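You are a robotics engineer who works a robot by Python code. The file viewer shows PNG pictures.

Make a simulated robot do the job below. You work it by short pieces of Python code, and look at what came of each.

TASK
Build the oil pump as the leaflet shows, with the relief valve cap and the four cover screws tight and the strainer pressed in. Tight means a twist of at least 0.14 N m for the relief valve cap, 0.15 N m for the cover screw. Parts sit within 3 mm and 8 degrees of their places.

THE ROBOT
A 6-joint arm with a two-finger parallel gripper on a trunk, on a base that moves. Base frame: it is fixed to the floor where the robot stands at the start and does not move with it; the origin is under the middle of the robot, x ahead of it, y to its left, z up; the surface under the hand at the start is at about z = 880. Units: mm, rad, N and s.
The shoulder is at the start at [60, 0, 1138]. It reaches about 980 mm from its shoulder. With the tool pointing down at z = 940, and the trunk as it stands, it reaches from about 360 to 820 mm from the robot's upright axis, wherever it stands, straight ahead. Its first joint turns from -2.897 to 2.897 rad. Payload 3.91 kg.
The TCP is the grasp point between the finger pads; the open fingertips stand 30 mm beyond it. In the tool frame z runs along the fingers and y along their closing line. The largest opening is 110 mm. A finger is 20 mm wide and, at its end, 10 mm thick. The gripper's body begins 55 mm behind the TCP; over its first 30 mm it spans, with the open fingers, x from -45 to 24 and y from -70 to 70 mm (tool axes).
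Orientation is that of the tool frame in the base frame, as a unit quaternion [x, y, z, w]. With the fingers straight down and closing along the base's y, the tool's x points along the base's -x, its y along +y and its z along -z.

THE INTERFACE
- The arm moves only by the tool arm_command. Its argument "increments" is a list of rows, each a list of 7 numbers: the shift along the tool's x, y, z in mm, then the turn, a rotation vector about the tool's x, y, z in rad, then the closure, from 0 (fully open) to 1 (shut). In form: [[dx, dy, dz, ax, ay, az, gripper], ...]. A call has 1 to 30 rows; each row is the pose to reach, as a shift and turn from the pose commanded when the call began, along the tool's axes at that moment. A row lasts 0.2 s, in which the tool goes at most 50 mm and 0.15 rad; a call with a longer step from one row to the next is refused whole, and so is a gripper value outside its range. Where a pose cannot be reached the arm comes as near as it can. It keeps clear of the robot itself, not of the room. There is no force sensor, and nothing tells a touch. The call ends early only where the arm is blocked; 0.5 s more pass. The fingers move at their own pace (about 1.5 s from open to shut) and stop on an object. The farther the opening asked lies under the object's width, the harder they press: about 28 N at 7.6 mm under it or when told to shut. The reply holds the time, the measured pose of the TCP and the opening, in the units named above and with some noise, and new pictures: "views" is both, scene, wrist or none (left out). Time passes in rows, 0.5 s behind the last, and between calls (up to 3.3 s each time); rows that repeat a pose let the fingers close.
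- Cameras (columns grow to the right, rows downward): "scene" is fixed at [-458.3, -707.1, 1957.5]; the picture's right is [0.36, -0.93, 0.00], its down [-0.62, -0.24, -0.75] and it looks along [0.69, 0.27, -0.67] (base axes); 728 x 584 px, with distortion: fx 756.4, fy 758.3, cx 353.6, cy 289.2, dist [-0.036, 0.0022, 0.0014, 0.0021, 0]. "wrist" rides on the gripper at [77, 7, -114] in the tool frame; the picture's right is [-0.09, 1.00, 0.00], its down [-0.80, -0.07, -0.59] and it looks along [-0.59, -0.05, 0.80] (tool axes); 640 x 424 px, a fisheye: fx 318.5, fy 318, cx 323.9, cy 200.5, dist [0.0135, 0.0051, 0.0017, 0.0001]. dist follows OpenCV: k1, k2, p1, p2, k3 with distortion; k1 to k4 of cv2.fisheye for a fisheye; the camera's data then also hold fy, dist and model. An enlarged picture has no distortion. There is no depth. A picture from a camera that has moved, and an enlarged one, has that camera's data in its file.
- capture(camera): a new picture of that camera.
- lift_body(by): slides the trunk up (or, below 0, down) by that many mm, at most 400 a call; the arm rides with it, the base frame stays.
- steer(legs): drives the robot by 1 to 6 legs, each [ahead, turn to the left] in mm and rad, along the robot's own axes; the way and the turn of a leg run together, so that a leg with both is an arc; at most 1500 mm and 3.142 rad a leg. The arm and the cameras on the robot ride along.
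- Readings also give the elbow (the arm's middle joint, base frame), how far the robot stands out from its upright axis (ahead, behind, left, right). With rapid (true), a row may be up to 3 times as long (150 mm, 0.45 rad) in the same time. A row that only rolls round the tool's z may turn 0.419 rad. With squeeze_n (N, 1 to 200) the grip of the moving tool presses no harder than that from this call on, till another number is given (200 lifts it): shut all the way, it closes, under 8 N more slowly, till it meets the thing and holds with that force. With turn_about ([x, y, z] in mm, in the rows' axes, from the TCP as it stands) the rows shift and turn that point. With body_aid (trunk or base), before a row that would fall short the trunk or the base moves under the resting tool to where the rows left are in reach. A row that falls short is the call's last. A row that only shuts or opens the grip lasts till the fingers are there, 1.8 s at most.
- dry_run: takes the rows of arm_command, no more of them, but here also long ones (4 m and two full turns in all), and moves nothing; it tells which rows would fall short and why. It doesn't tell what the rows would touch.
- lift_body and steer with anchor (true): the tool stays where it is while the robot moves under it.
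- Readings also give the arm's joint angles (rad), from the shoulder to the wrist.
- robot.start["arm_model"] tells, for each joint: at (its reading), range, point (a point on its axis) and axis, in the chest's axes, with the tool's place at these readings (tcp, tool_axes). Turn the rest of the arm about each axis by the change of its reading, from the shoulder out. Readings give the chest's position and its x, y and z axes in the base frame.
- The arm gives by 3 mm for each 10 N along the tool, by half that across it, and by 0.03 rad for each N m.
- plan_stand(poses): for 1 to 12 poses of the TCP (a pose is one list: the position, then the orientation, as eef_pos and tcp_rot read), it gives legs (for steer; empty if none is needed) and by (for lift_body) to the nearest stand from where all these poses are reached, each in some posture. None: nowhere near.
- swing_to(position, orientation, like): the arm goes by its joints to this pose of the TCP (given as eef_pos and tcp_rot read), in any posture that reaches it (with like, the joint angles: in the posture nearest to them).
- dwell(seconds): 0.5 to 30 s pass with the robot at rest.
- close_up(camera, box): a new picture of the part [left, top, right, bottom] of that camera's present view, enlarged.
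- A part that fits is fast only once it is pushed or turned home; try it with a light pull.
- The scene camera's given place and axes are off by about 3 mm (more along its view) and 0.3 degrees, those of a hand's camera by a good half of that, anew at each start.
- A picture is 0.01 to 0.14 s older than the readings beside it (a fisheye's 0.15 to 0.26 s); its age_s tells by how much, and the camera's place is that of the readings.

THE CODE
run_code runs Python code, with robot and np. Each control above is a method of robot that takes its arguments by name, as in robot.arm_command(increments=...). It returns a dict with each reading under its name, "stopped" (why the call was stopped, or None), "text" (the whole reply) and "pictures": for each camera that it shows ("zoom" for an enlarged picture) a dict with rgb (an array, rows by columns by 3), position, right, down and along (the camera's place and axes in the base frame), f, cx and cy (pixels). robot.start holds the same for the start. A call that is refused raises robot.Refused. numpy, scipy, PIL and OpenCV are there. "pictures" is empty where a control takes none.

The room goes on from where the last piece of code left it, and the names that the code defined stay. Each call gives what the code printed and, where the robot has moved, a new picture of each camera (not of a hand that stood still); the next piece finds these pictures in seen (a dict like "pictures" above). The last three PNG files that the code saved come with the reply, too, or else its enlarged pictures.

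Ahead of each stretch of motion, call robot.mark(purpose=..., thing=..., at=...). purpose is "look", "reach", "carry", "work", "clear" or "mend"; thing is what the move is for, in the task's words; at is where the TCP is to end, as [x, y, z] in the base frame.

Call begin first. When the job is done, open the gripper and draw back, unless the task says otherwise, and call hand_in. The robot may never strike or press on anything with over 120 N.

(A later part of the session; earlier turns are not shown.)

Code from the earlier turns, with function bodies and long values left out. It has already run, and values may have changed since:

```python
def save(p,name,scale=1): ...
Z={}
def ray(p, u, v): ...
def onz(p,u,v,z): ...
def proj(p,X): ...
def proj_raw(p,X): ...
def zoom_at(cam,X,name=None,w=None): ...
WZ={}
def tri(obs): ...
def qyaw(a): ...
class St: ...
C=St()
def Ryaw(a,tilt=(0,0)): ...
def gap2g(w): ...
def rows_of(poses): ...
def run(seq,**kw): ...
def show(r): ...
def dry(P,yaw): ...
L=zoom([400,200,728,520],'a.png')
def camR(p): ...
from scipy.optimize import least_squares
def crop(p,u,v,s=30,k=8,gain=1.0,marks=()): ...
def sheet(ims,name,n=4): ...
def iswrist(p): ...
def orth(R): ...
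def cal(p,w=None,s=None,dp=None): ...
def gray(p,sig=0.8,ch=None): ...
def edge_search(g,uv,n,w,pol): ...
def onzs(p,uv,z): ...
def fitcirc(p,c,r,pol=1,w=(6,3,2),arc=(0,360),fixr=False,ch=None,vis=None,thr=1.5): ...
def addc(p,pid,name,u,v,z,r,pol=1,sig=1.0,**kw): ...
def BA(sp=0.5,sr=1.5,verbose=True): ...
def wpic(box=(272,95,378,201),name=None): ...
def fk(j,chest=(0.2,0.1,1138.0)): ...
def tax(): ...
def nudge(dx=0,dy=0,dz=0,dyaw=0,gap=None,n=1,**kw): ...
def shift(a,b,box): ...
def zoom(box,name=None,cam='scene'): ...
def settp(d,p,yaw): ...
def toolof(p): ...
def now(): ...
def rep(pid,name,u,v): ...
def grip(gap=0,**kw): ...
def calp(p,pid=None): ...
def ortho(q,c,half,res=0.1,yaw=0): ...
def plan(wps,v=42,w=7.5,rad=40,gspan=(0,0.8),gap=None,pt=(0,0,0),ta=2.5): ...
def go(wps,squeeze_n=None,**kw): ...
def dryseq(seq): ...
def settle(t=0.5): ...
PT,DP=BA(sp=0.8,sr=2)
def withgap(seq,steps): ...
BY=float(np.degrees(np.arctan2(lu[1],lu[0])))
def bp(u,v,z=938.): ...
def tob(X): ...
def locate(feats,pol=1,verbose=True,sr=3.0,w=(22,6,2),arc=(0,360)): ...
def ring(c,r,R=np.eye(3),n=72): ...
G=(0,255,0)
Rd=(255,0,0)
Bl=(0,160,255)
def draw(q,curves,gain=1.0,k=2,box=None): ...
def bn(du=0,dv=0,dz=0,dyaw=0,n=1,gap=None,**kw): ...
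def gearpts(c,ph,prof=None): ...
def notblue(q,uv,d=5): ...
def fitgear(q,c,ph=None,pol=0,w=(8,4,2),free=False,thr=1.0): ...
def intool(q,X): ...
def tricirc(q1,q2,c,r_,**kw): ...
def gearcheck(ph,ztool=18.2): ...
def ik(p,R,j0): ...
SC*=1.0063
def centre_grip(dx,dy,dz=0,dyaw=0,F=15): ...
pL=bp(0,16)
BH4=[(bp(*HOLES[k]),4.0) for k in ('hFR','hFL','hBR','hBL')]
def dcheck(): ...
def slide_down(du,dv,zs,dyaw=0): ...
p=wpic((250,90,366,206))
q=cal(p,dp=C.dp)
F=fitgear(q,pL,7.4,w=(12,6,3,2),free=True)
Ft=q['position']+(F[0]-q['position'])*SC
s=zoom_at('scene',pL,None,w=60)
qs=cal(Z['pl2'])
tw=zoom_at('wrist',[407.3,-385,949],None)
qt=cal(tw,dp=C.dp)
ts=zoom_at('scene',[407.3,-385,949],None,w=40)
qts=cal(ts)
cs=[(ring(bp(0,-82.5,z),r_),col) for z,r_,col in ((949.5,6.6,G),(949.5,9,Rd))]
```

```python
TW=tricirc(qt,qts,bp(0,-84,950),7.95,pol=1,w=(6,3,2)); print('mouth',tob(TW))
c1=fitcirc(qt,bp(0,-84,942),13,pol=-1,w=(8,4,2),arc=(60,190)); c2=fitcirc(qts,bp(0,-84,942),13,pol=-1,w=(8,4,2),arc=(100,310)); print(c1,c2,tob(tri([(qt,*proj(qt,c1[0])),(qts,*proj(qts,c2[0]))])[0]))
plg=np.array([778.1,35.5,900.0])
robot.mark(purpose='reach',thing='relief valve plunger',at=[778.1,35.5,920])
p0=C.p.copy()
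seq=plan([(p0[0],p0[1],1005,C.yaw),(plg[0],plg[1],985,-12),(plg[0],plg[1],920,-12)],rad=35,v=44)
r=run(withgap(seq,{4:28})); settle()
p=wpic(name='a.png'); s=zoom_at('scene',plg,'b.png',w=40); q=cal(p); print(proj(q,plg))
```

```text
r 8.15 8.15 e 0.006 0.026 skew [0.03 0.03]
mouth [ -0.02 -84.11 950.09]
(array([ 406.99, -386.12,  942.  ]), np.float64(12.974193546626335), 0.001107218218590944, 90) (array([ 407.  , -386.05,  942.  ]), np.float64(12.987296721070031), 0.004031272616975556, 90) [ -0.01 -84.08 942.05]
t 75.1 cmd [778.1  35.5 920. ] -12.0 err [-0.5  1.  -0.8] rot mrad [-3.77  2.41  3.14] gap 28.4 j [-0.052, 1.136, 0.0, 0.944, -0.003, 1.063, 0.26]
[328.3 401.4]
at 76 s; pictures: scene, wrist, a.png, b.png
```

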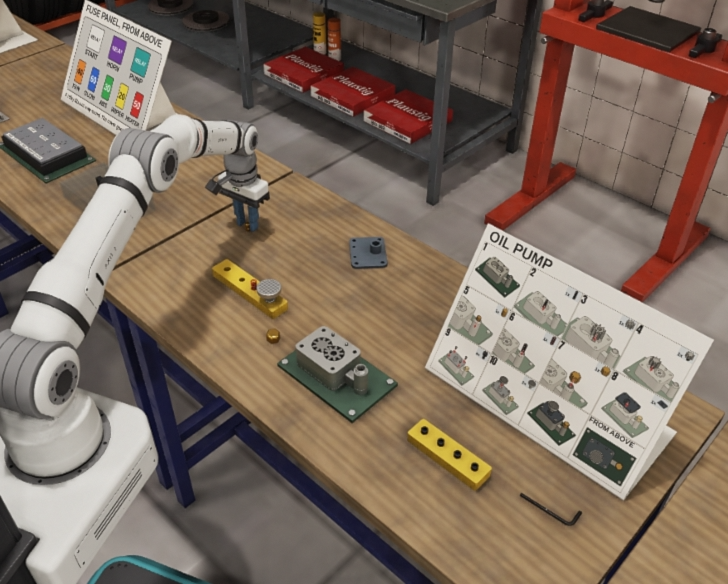

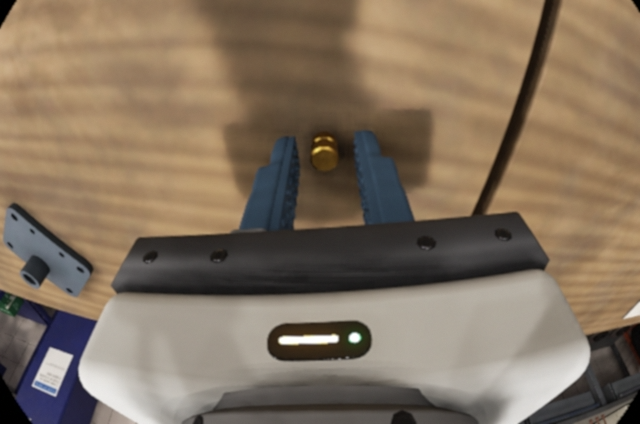

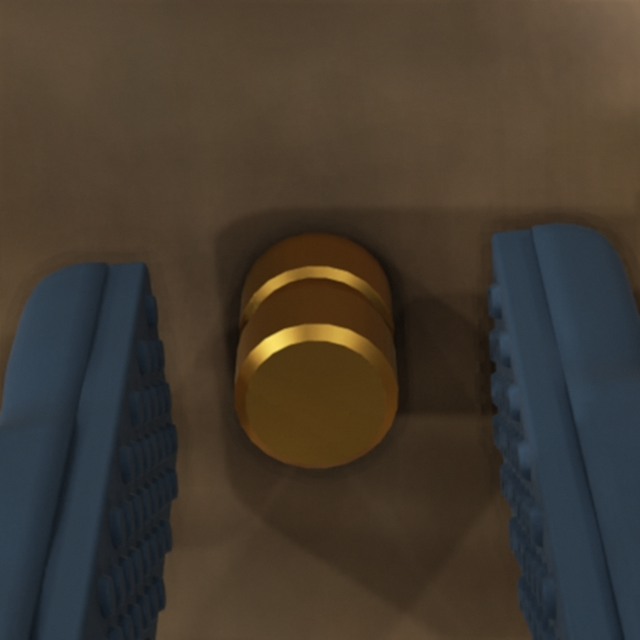

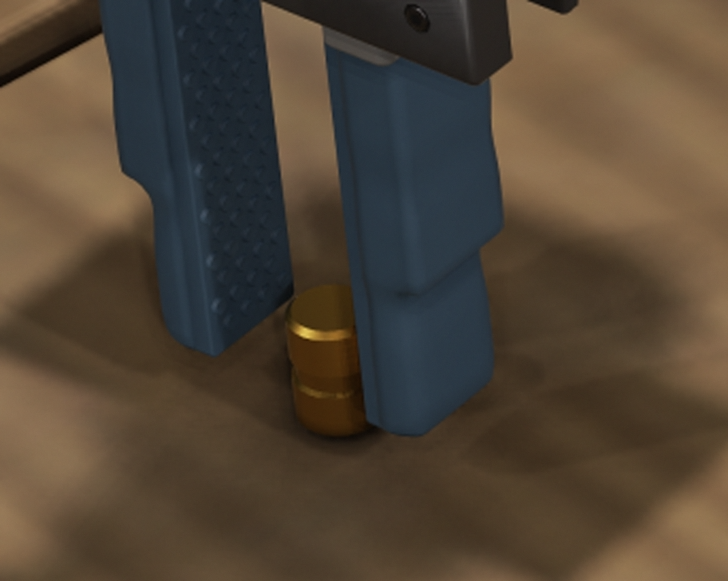

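```python
r=centre_grip(0,-0.6,0,F=12)
assert 12<r['finger_gap']<15
TWc=bp(0,-84.08,950.05)
robot.mark(purpose='carry',thing='relief valve plunger',at=[float(TWc[0]),float(TWc[1]),981])
p0=C.p.copy()
seq=plan([(p0[0],p0[1],1010,C.yaw),(TWc[0],TWc[1],1022,BY),(TWc[0],TWc[1],993,BY)],rad=45,v=44)
r=run(seq); print(settle()['finger_gap'])
t,R=locate(BH4[:3])
p=wpic(); q=cal(p,dp=C.dp); s=zoom_at('scene',TWc+[0,0,5],None,w=40); qs=cal(s)
top=t+R@np.array([0,0,20.]); c=fitcirc(q,top,6.2,pol=0,w=(8,4,2)); print(c,intool(q,c[0]))
cs=[(ring(top,6.2),Rd),(ring(top-[0,0,1],7),Rd),(ring(top-[0,0,19],7),Rd),(ring(TWc,8.15),G)]
save(np.hstack([draw(q,cs,1.3,2,(120,120,520,520)),draw(qs,cs,1.3,2,(160,100,560,500))]),'a.png')
```

```text
t 77.9 cmd [777.98  34.91 920.  ] -12.0 err [1.02 1.29 0.1 ] rot mrad [-3.77  2.41  3.14] gap 13.2 j [-0.051, 1.136, 0.0, 0.942, -0.003, 1.066, 0.258]
t 82.0 cmd [ 406.98 -386.07  993.  ] -22.76 err [ 1.22 -0.23 -1.7 ] rot mrad [-5.49  3.14  4.88] gap 13.2 j [0.836, 0.576, 0.0, 1.855, -0.007, 0.709, -0.436]
13.2
   [0.25 0.17 0.  ] 4.04 0.002 90 
   [0.51 0.79 0.  ] 4.03 0.001 90 
   [0.6  0.08 0.  ] 4.04 0.001 90 
dp [ 0.17  0.14 -0.89 -1.8   0.85  1.97] res 0.24 tip in body [  0.1  -83.95 962.11]
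(array([ 406.91, -385.86,  972.11]), np.float64(5.946044587799253), 0.01780009009802397, 58) [ 0.25  0.02 20.  ]
at 83 s; pictures: scene, wrist, a.png
```

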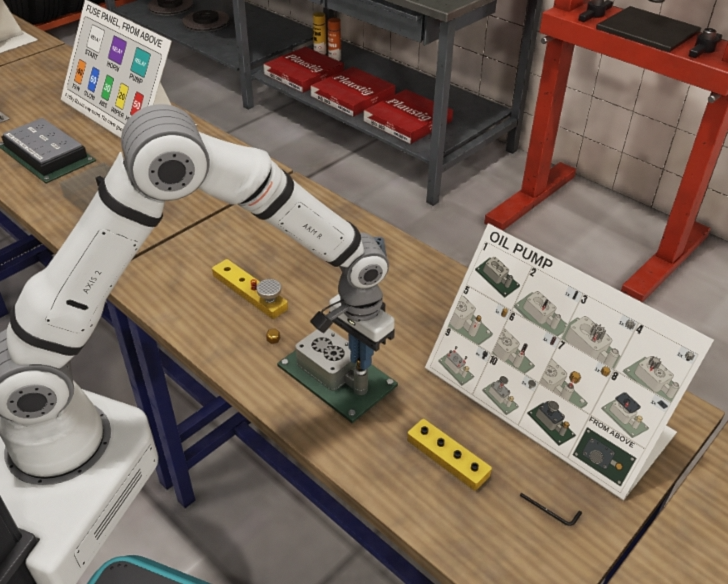

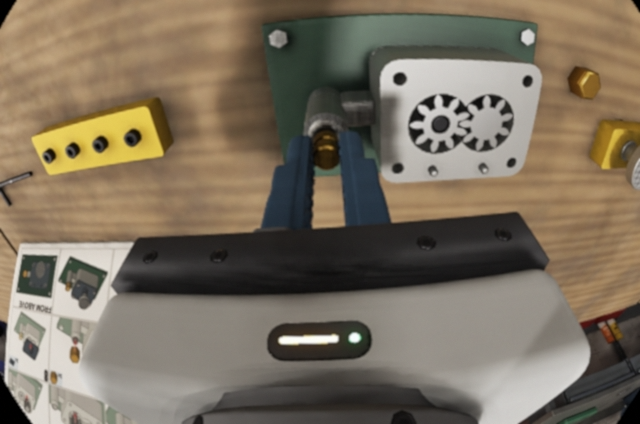

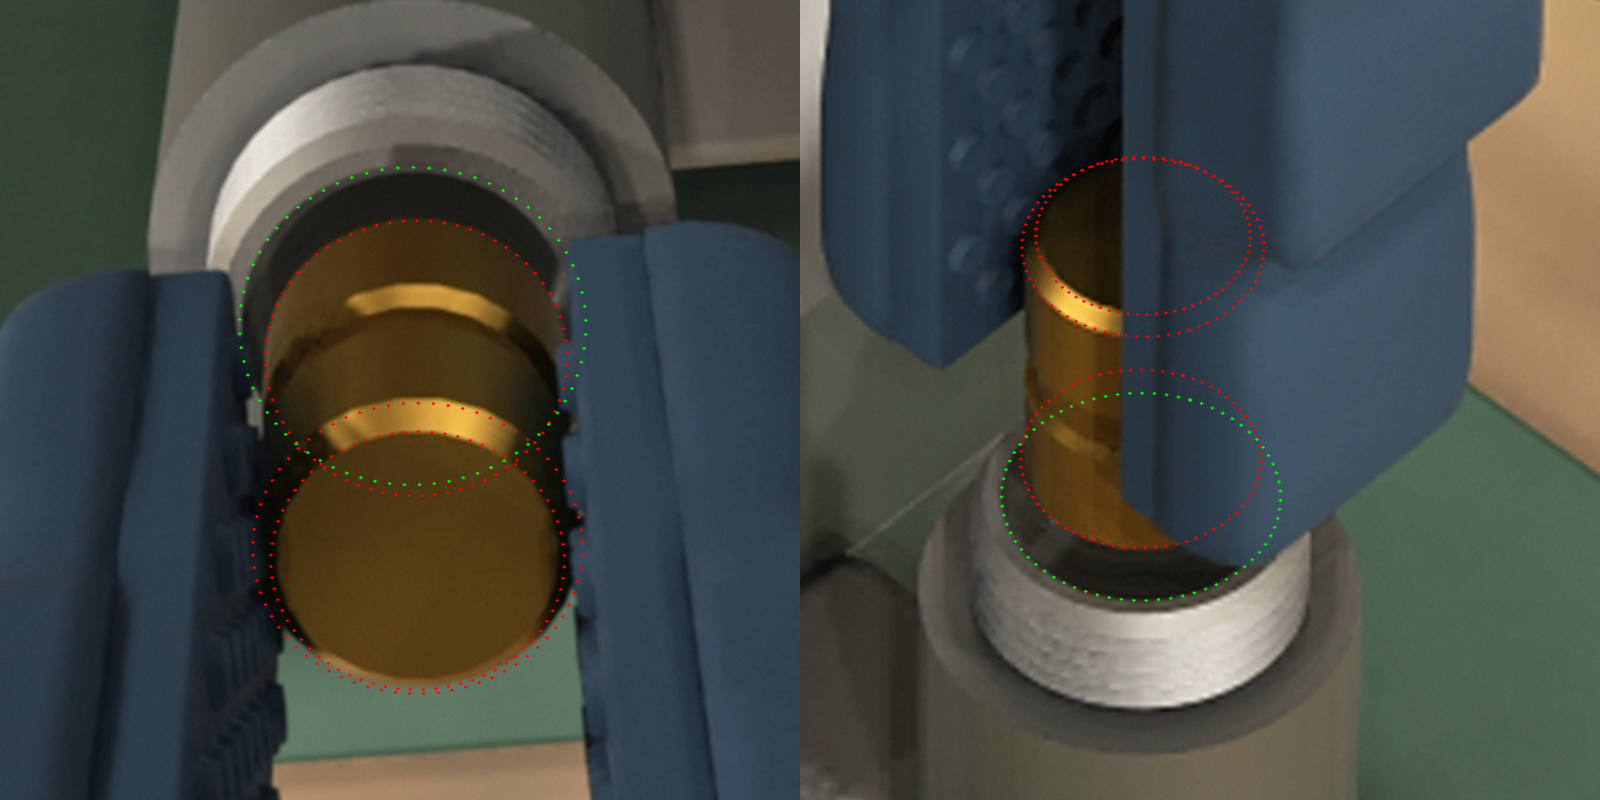

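```python
r=slide_down(0,0,(1.5,4,7,9.5,10.7))
s0=zoom_at('scene',TWc+[0,0,5],None,w=40)
robot.mark(purpose='clear',thing='relief valve plunger',at=[float(x) for x in C.p])
r=grip(26); settle()
p=wpic(); s=zoom_at('scene',TWc+[0,0,5],None,w=40)
save(np.hstack([s0['rgb'],draw(p,[],2,1)[:581],s['rgb']]),'a.png')
Z['spr']=zoom_at('scene',PT['spring']-[0,0,10],'b.png',w=40)
```

```text
t 83.8 cmd [ 406.98 -386.07  982.3 ] -22.76 err [-0.88  0.27 -0.6 ] rot mrad [-5.49  3.14  2.92] gap 13.2 j [0.838, 0.593, 0.0, 1.862, -0.007, 0.684, -0.436]
t 84.6 cmd [ 406.98 -386.07  982.3 ] -22.76 err [-0.78  0.27 -0.8 ] rot mrad [-5.49  3.14  4.88] gap 25.8 j [0.838, 0.593, 0.0, 1.862, -0.007, 0.684, -0.436]
at 85 s; pictures: scene, wrist, b.png
```

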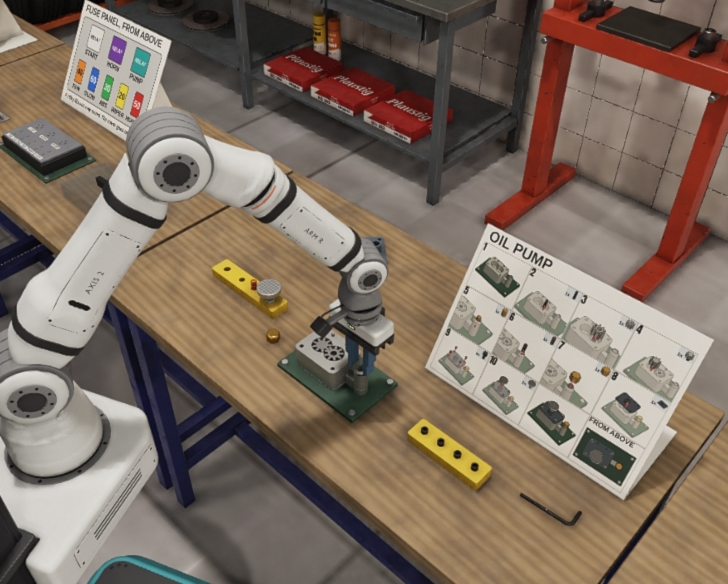

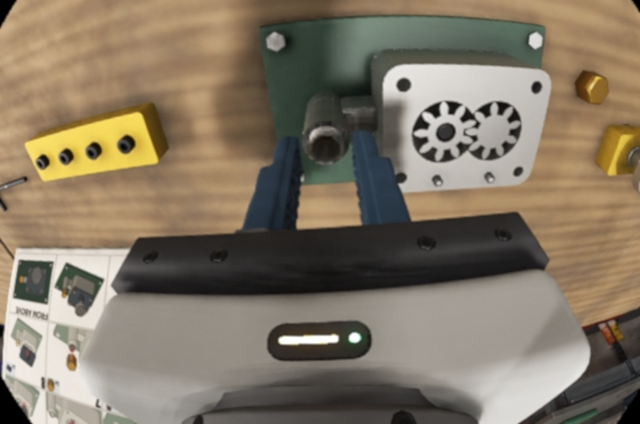

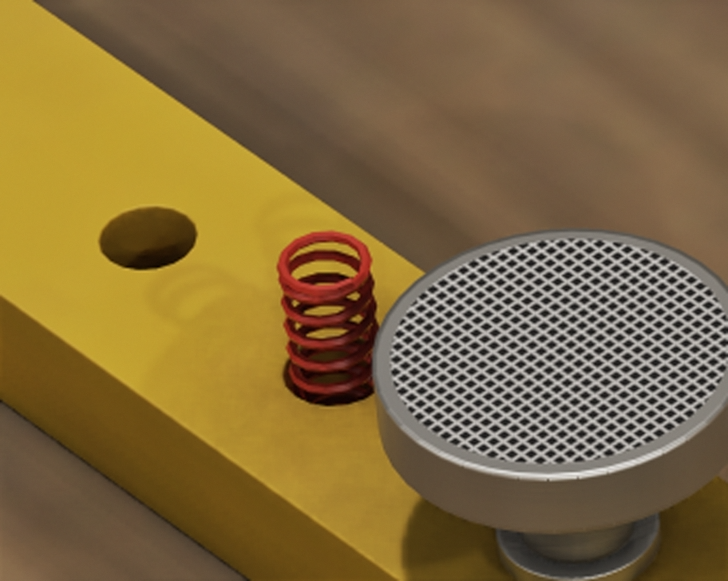

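View /workdir/runs/start0/a.png

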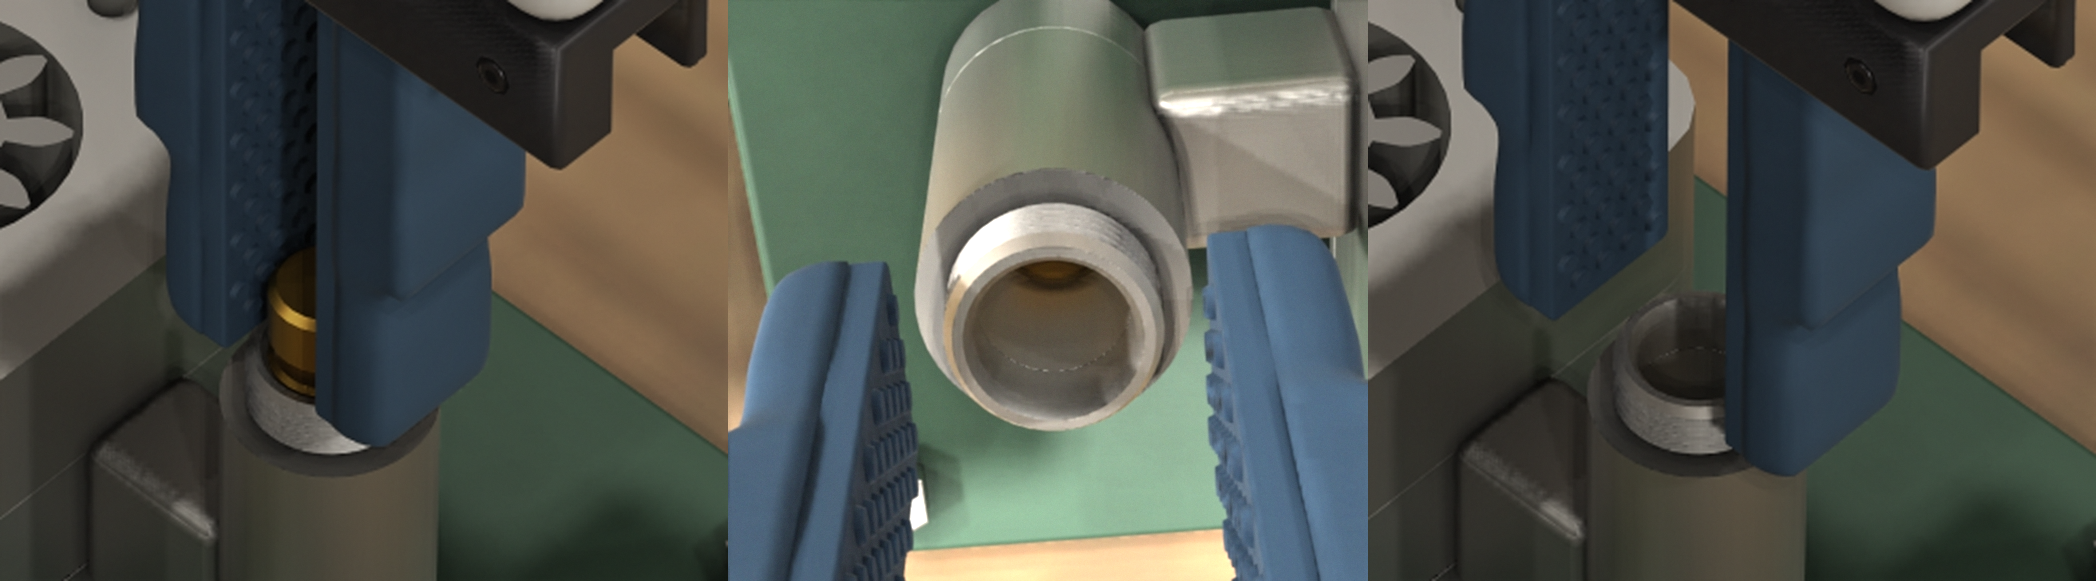

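```python
sp=np.array([577.5,-82.5,921.8])
robot.mark(purpose='reach',thing='relief valve spring',at=[577.5,-82.5,941])
p0=C.p.copy()
seq=plan([(p0[0],p0[1],1008,C.yaw),(sp[0],sp[1],1005,BY),(sp[0],sp[1],941,BY)],rad=25,v=40)
r=run(withgap(seq,{3:22})); settle()
p=wpic(); q=cal(p); c=fitcirc(q,sp,6.1,pol=0,w=(10,4,2),ch=(1,-1,0)); print(c,intool(q,c[0]))
s=zoom_at('scene',sp,None,w=40)
save(np.hstack([draw(q,[(ring(c[0],c[1]),G)],1.3,1)[:581],s['rgb']]),'a.png')
```

```text
t 88.3 cmd [577.5 -82.5 941. ] -22.76 err [0.6 0.  0.8] rot mrad [0.   0.   0.57] gap 22.0 j [0.159, 0.674, 0.0, 1.848, 0.003, 0.618, 0.234]
(array([576.87, -82.47, 921.8 ]), np.float64(5.754864742618452), 0.04547249053142899, 31) [ 0.59 -0.21 19.2 ]
at 89 s; pictures: scene, wrist, a.png
```

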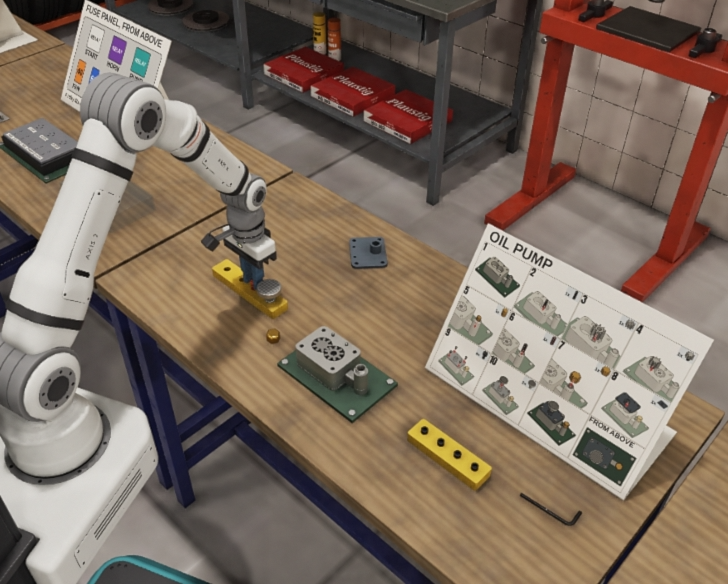

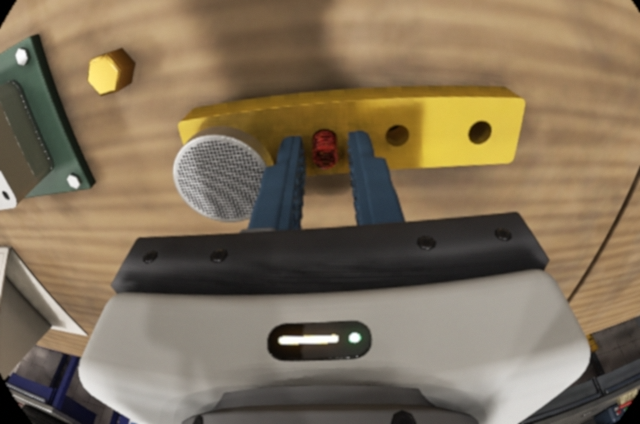

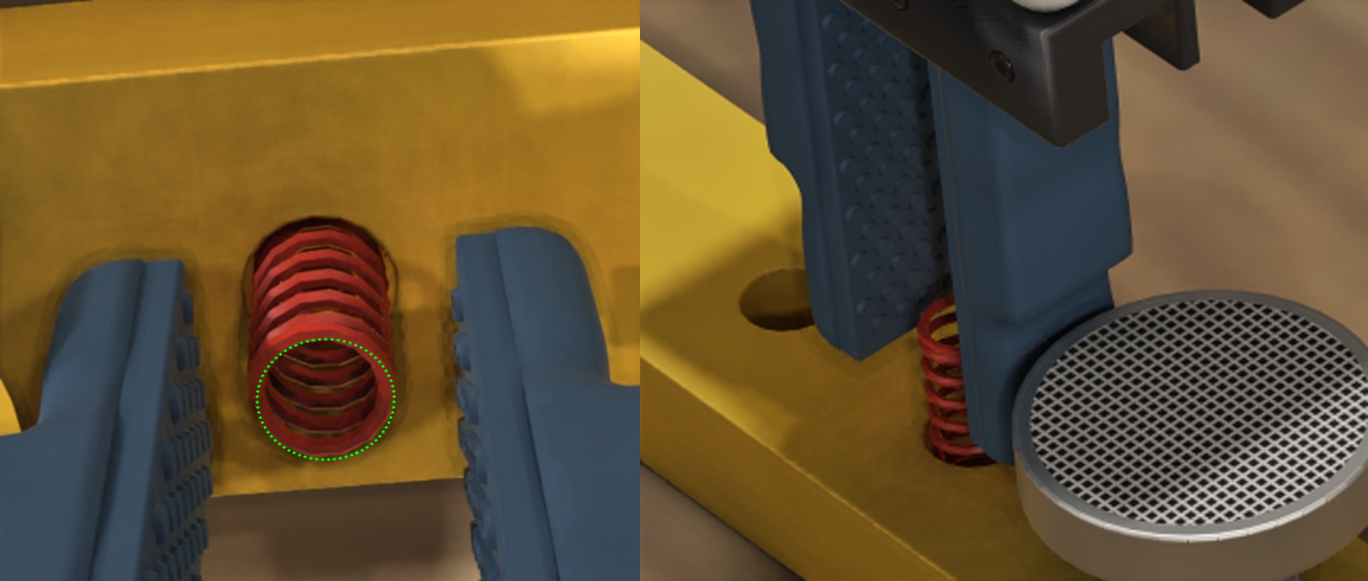

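```python
r=centre_grip(0.4,-0.3,-1.0,F=9)
assert 10<r['finger_gap']<14
robot.mark(purpose='carry',thing='relief valve spring',at=[float(TWc[0]),float(TWc[1]),982])
p0=C.p.copy()
seq=plan([(p0[0],p0[1],1030,C.yaw),(TWc[0],TWc[1],1034,BY),(TWc[0],TWc[1],1014,BY)],rad=30,v=34)
r=run(seq); print(settle()['finger_gap'])
t,R=locate(BH4[:3])
p=wpic(); q=cal(p,dp=C.dp); s=zoom_at('scene',TWc+[0,0,18],None,w=50); qs=cal(s)
top=t+R@np.array([0,0,19.]); 
cs=[(ring(top-[0,0,.7],6.1),G),(ring(top-[0,0,30],6.1),G),(ring(TWc,8.15),Bl)]
save(np.hstack([draw(q,cs,1.3,2,(120,60,520,520)),draw(qs,cs,1.3,2,(160,60,560,520))]),'a.png')
```

```text
t 90.1 cmd [577.02 -82.62 940.  ] -22.76 err [ 0.08 -0.18  0.1 ] rot mrad [0.   0.   2.92] gap 12.3 j [0.157, 0.675, 0.0, 1.852, 0.002, 0.613, 0.236]
t 93.7 cmd [ 406.98 -386.07 1014.  ] -22.76 err [ 0.82 -1.03 -0.7 ] rot mrad [0.   0.   2.92] gap 12.2 j [0.84, 0.539, 0.0, 1.845, 0.003, 0.757, -0.447]
12.2
   [ 0.8  -0.82  0.  ] 4.0 0.001 90 
   [ 0.9  -1.03  0.  ] 3.98 0.002 90 
   [ 0.86 -0.89  0.  ] 4.02 0.003 90 
dp [-0.34  0.9   0.04  2.44  1.06  1.38] res 0.21 tip in body [ -0.72 -83.32 984.04]
at 94 s; pictures: scene, wrist, a.png
```

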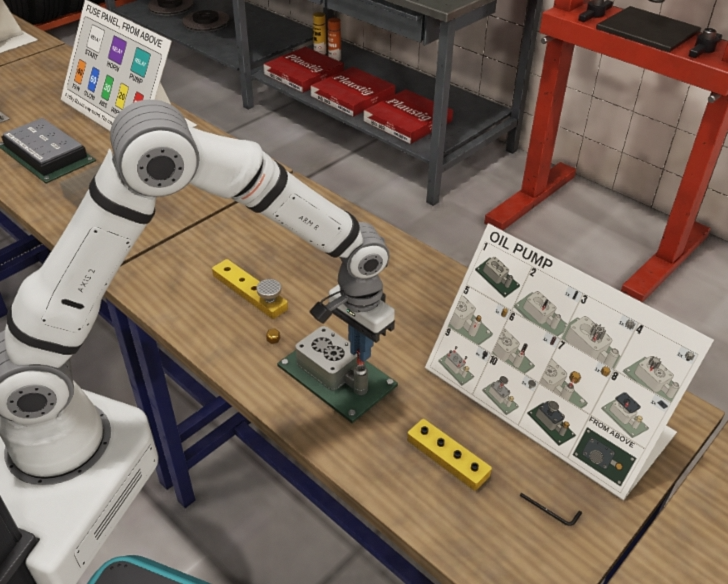

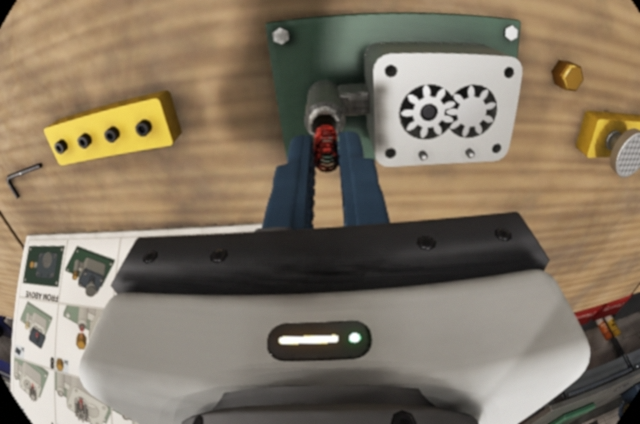

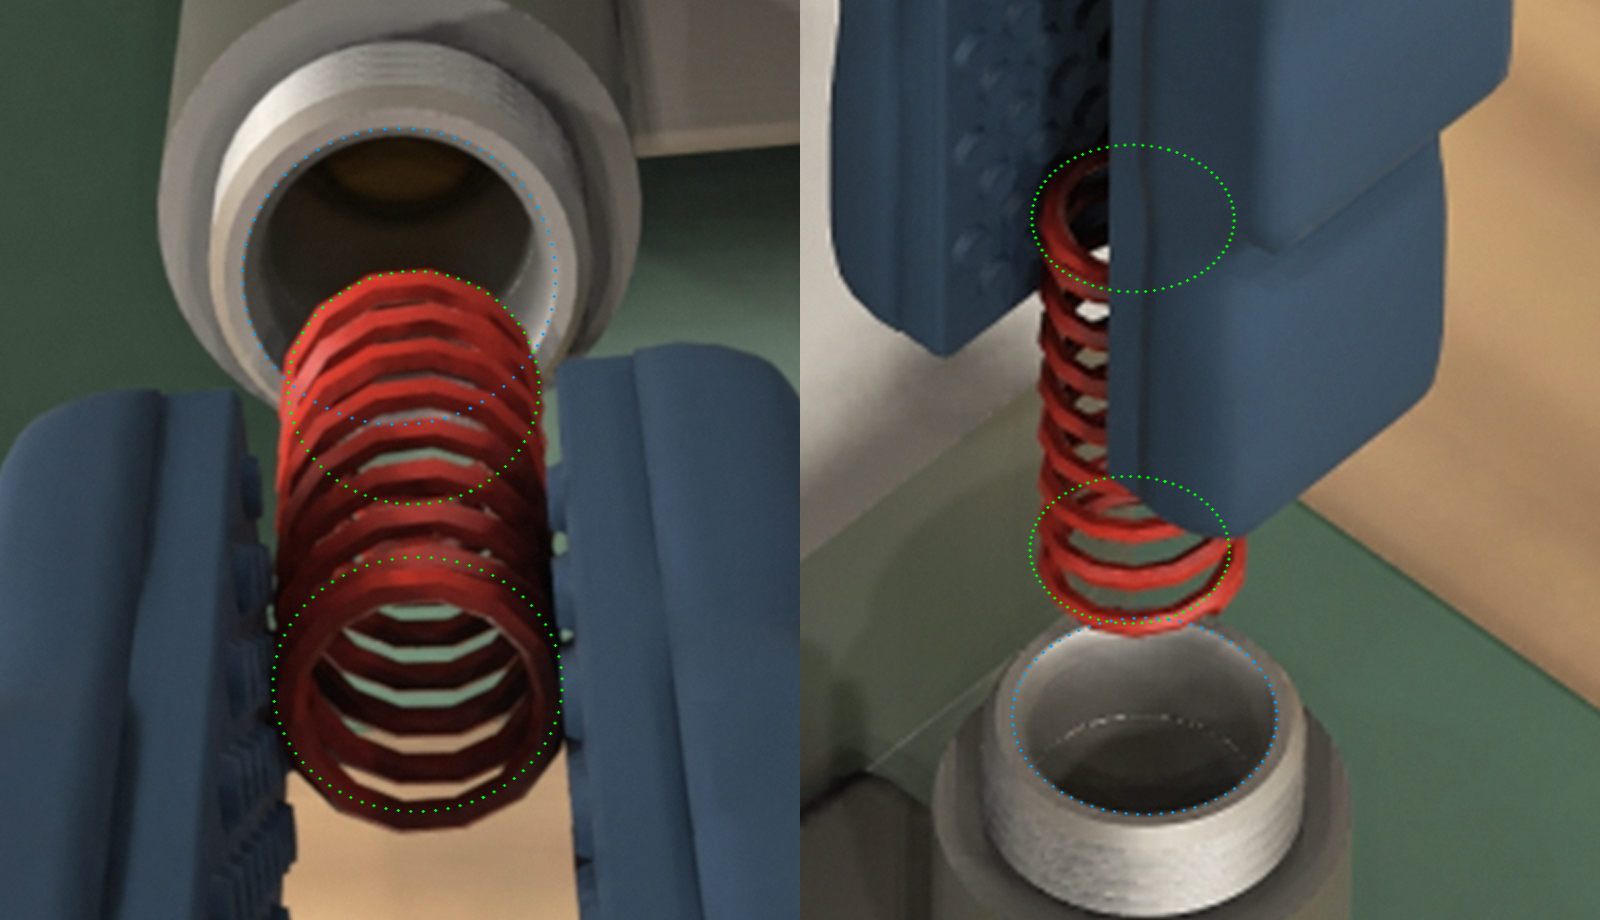

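```python
r=slide_down(-0.2,-0.3,(2,6,10,14,19,24,28.5,31.5,32.3))
s0=zoom_at('scene',TWc+[0,0,5],None,w=40)
robot.mark(purpose='clear',thing='relief valve spring',at=[float(x) for x in C.p])
r=grip(34); settle()
t,R=locate(BH4[:2],verbose=False)
p=wpic(); s=zoom_at('scene',TWc+[0,0,5],None,w=40)
save(np.hstack([s0['rgb'],draw(p,[],1.5,1)[:581],s['rgb']]),'c.png')
Z['cap']=zoom_at('scene',PT['cap']-[0,0,8],'b.png',w=30)
```

```text
t 96.2 cmd [ 406.68 -386.27  981.7 ] -22.76 err [-0.18 -0.63 -0.8 ] rot mrad [0.   0.   0.57] gap 12.2 j [0.84, 0.593, 0.0, 1.861, 0.002, 0.689, -0.445]
t 96.9 cmd [ 406.68 -386.27  981.7 ] -22.76 err [ 0.02 -0.63 -1.1 ] rot mrad [0.   0.   2.92] gap 34.1 j [0.84, 0.595, 0.0, 1.861, 0.002, 0.689, -0.445]
dp [-0.07  1.02  0.51  0.14  0.09  1.18] res 0.06 tip in body [ -0.66 -83.46 952.21]
at 97 s; pictures: scene, wrist, b.png
```

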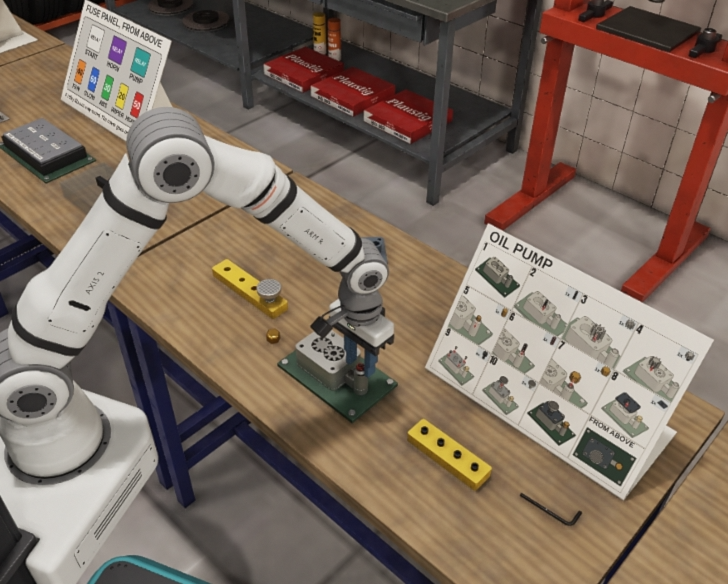

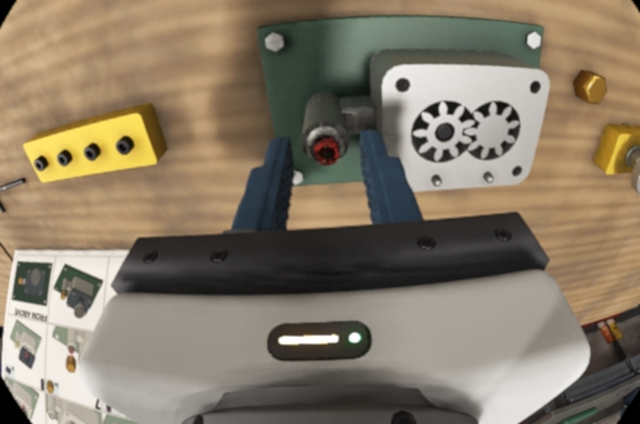

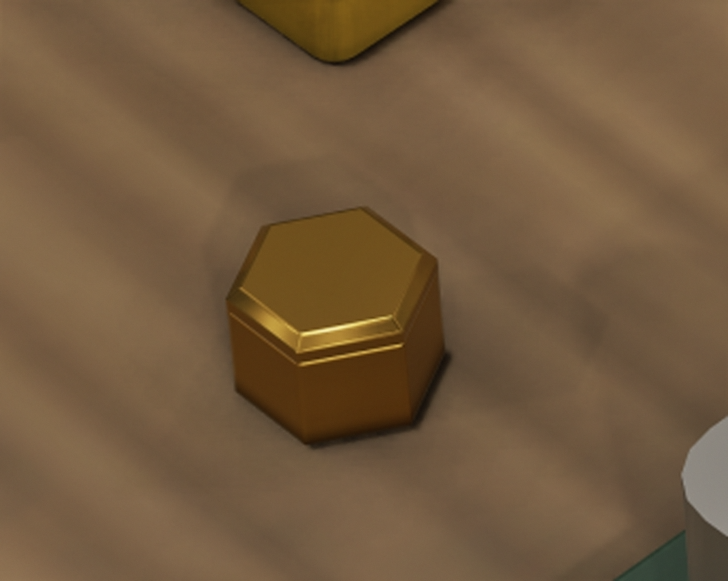

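```python
save(np.hstack([draw(cal(p,dp=C.dp),[(ring(TWc+[0,0,2],6.3),G)],1.5,1)[:581],draw(cal(s),[(ring(TWc+[0,0,2],6.3),G)],1.5,1)]),'a.png')
qs=cal(Z['cap']); hexp=np.array([(237,288),(270,227),(360,210),(422,254),(393,316),(299,333)],float)
Xh=onzs(qs,hexp,898.07); cc=Xh.mean(0); ang=np.degrees(np.arctan2(*(Xh-cc)[:,1::-1].T)); print(cc,np.linalg.norm(Xh-cc,axis=1),ang,ang%60)
Xo=onzs(qs,np.array([(226.5,300),(437.5,260),(301,352),(402,333)],float),896.5); print(np.linalg.norm((Xo-cc)[:,:2],axis=1))
print([(z,proj(qs,[*Xo[2,:2],z])) for z in (879,880,881)])
# leaflet corners
Lc=cal(L); print(onz(Lc,173,304,880),onz(Lc,535,542,880))
raw=robot.capture(camera='wrist')['pictures']['wrist']
lw=zoom([0,230,130,360],'b.png','wrist')
```

```text
[ 475.45 -174.41  898.07] [12.13 11.65 11.57 12.01 11.9  11.6 ] [ 125.78   67.44    6.26  -53.74 -111.85 -174.37] [5.78 7.44 6.26 6.26 8.15 5.63]
[13.66 13.93 13.34 13.78]
[(879, array([310.76, 447.37])), (880, array([310.21, 441.96])), (881, array([309.65, 436.54]))]
[ 511.49 -480.04  880.  ] [ 352.24 -870.55  880.  ]
at 97 s; pictures: a.png, b.png
```

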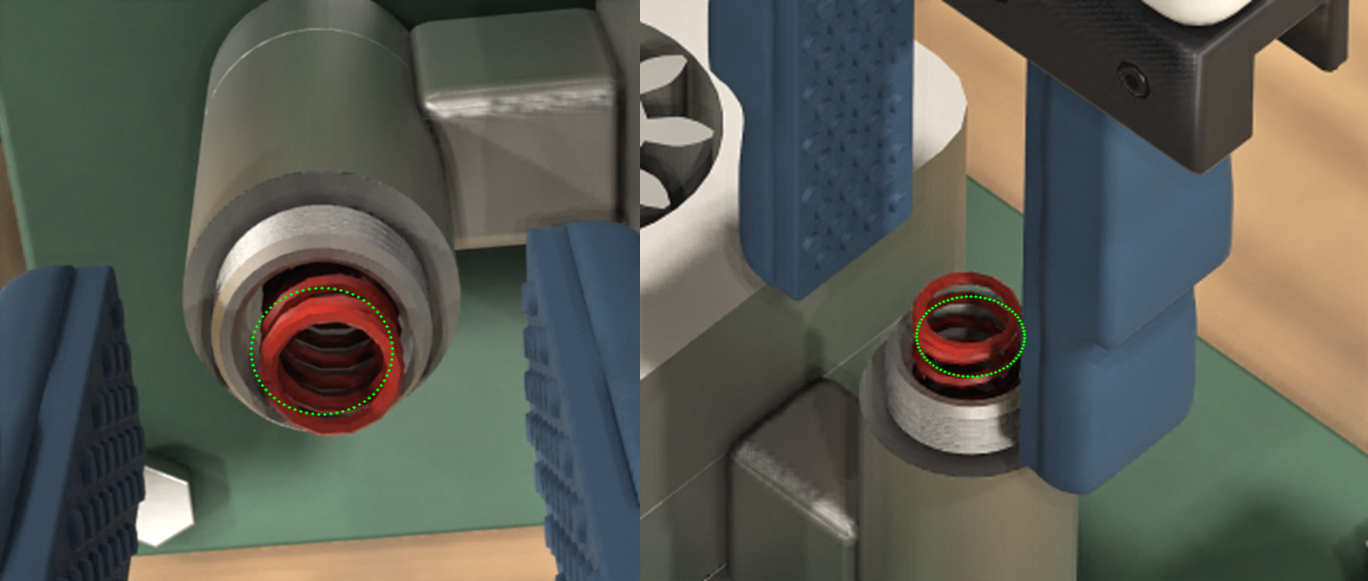

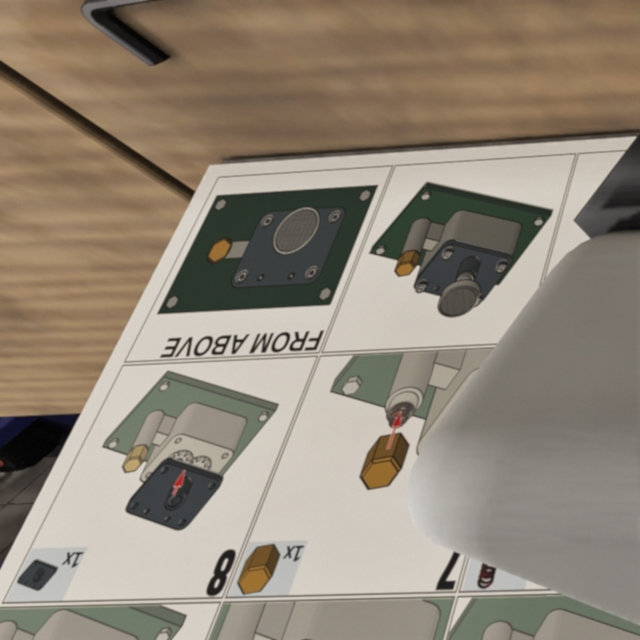

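```python
cap=np.array([475.4,-174.5,898.1]); yc=66.6
robot.mark(purpose='reach',thing='relief valve cap',at=[475.4,-174.5,914.5])
p0=C.p.copy()
seq=plan([(p0[0],p0[1],1008,C.yaw+5),(cap[0],cap[1],1002,yc-6),(cap[0],cap[1],914.5,yc)],rad=25,v=38,w=8)
r=run(withgap(seq,{3:38})); settle()
p=wpic(); q=cal(p); s=zoom_at('scene',cap,None,w=40)
def hexa(c,r_,ph,n=10):
    a=np.radians(ph+60*np.arange(7)); V=np.array(c)+r_*np.c_[np.cos(a),np.sin(a),0*a]
    return np.concatenate([np.linspace(V[i],V[i+1],n,endpoint=False) for i in range(6)])
def fitpoly(q,c,r_,ph,pol=0,w=(10,4,2),free=False,ch=None,sides=range(6),thr=1.0):
    g=gray(q,1.0,ch); c=np.array(c,float)
    def mod(c,r_,ph):
        P=[];N=[]
        for k in sides:
            a=np.radians(ph+30+60*k); n=np.array([np.cos(a),np.sin(a),0]); t=np.array([-n[1],n[0],0])
            for s_ in np.linspace(-.38,.38,12): P.append(c+n*r_*np.sqrt(3)/2+t*s_*r_); N.append(n)
        return np.array(P),np.array(N)
    for ww in w:
        P,N=mod(c,r_,ph); uv=proj(q,P); t=proj(q,P+0.1*np.c_[-N[:,1],N[:,0],0*N[:,0]])-uv; n=np.c_[t[:,1],-t[:,0]]; n/=np.linalg.norm(n,axis=1)[:,None]
        n*=np.sign(((proj(q,P+0.1*N)-uv)*n).sum(1))[:,None]
        e,st,ok=edge_search(g,uv,n,ww,pol); ok&=(st>thr)&notblue(q,e,3); sc=np.linalg.norm(t,axis=1).mean()*10; r0=r_
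        f=lambda x:np.r_[(((proj(q,mod(np.array([x[0],x[1],c[2]]),x[3] if free else r0,x[2])[0])-e)*n).sum(1)/sc)[ok],(x[3]-r0)*0.01]
        o=least_squares(f,[c[0],c[1],ph,r_],loss='soft_l1',f_scale=0.05); c[:2]=o.x[:2]; ph=o.x[2]; r_=o.x[3] if free else r0
    return c,r_,ph,round(float(np.median(np.abs(o.fun))),3),int(ok.sum())
H=fitpoly(q,cap,11.9,6.6,free=True); print(H,intool(q,H[0]))
save(np.hstack([draw(q,[(hexa(*H[:3]),G)],1.3,1)[:581],s['rgb']]),'a.png')
```

```text
t 100.8 cmd [ 475.4 -174.5  914.5] 66.6 err [-1.2 -0.2 -1. ] rot mrad [ 2.24  3.87 -0.25] gap 38.1 j [0.4, 0.623, 0.0, 2.098, 0.0, 0.422, -1.566]
(array([ 475.97, -174.24,  898.1 ]), np.float64(12.512072067541833), np.float64(6.549636483850938), 0.009, 34) [-0.46 -0.42 16.4 ]
at 101 s; pictures: scene, wrist, a.png
```

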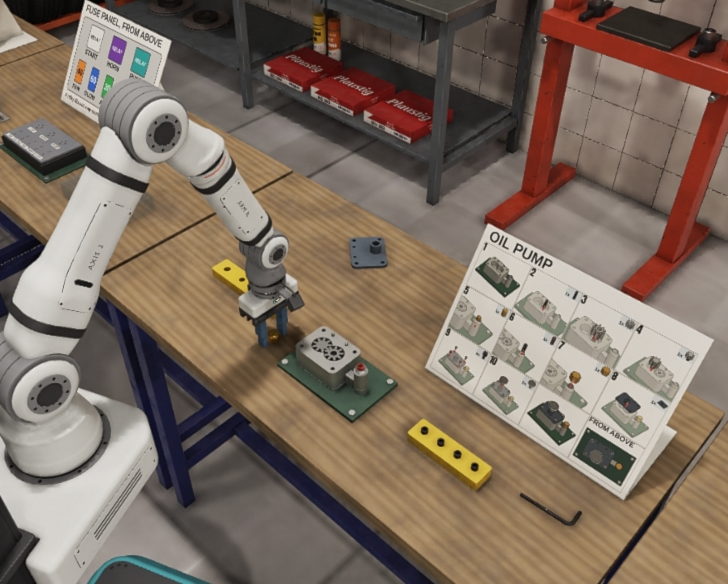

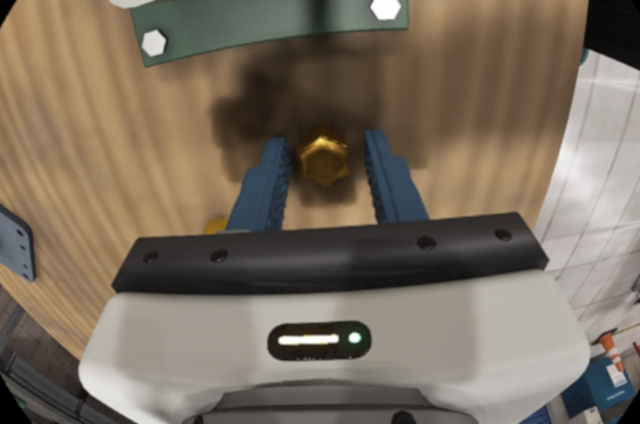

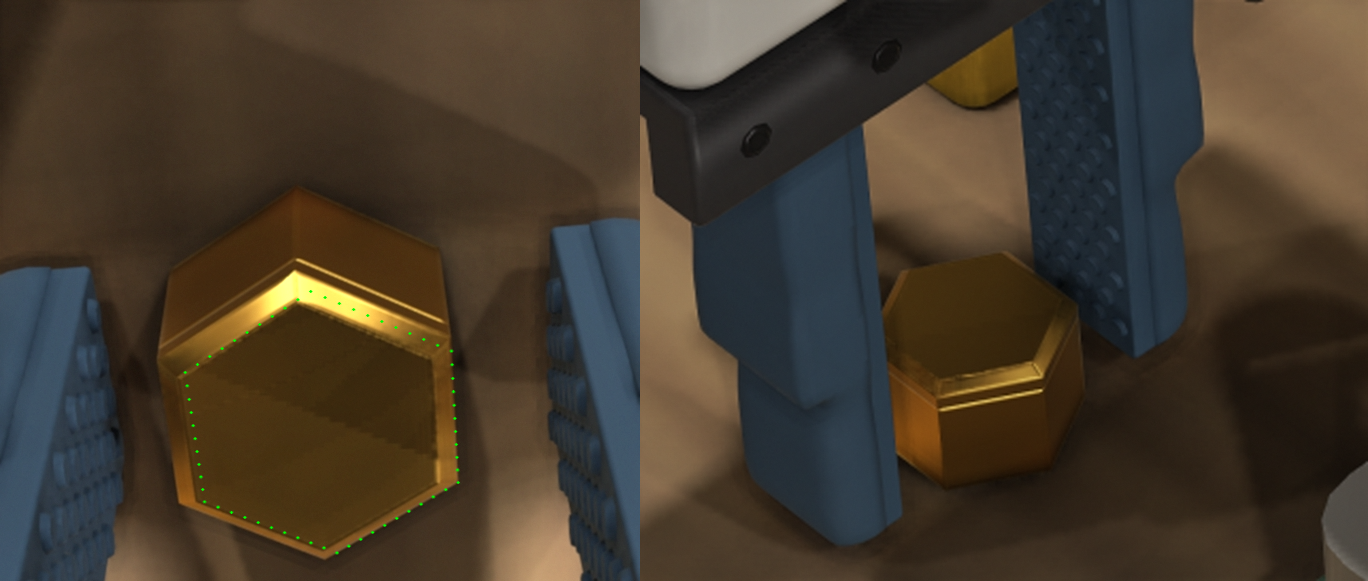

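```python
hv=np.array([(299,303),(434,362),(438,485),(325,548),(204,501),(184,378)],float)
for z in (898.1,899.1):
    Xh=onzs(q,hv,z); cc=Xh.mean(0); print(intool(q,cc),np.linalg.norm(Xh-cc,axis=1).mean())
qs=cal(s); print(proj(qs,C.p+C.R.apply([9.63,-19.78,29.63])),proj(qs,C.p+C.R.apply([9.63,19.78,29.63])), qs['f']/np.linalg.norm(cap-qs['position']))
save(crop(s,498,357,30,8,2),'a.png')
```

```text
[-0.79 -1.28 16.4 ] 11.721060047215149
[-0.21 -1.22 15.4 ] 11.632696249197123
[501.78 348.82] [270.24 505.  ] 7.708016360296498
at 101 s; pictures: a.png
```

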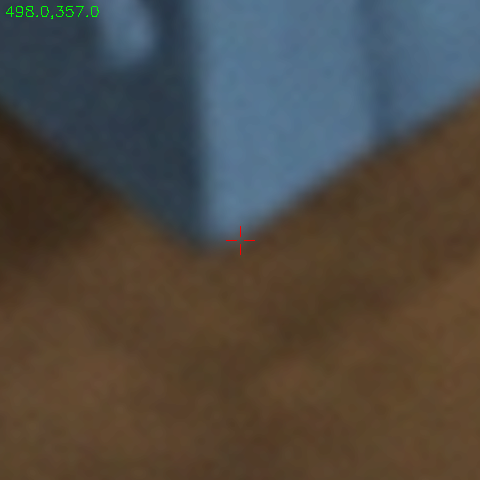

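```python
r=centre_grip(0,-0.8,0,F=15)
assert 22<r['finger_gap']<25
robot.mark(purpose='carry',thing='relief valve cap',at=[float(TWc[0]),float(TWc[1]),982])
p0=C.p.copy()
seq=plan([(p0[0],p0[1],1010,C.yaw+8),(TWc[0],TWc[1],1014,116),(TWc[0],TWc[1],991,118)],rad=32,v=34,w=8)
print(dryseq(seq))
r=run(seq); print(settle()['finger_gap'])
p=wpic(); q=cal(p); s=zoom_at('scene',TWc+[0,0,10],None,w=40); qs=cal(s)
top=C.p+C.R.apply([-0.1,0,15.4]); cs=[(hexa(top,11.65,C.yaw),G),(hexa(top-[0,0,18.2],13.86,C.yaw),G),(ring(bp(0,-84.08,942),13),Rd)]
save(np.hstack([draw(q,cs,1.3,2,(120,60,520,580)),draw(qs,cs,1.3,2,(160,60,560,580))]),'a.png')
```

```text
t 102.8 cmd [ 476.13 -174.82  914.5 ] 66.6 err [-0.83  0.02 -0.7 ] rot mrad [ 2.24  3.87 -0.25] gap 23.9 j [0.398, 0.623, 0.0, 2.094, 0.0, 0.424, -1.562]
every row is in reach
t 105.6 cmd [ 406.98 -386.07  991.  ] 118.0 err [-1.88 -0.13 -1.  ] rot mrad [ 1.03  1.71 -0.11] gap 23.9 j [0.841, 0.578, 0.0, 1.855, 0.002, 0.71, -2.901]
23.9
at 106 s; pictures: scene, wrist, a.png
```

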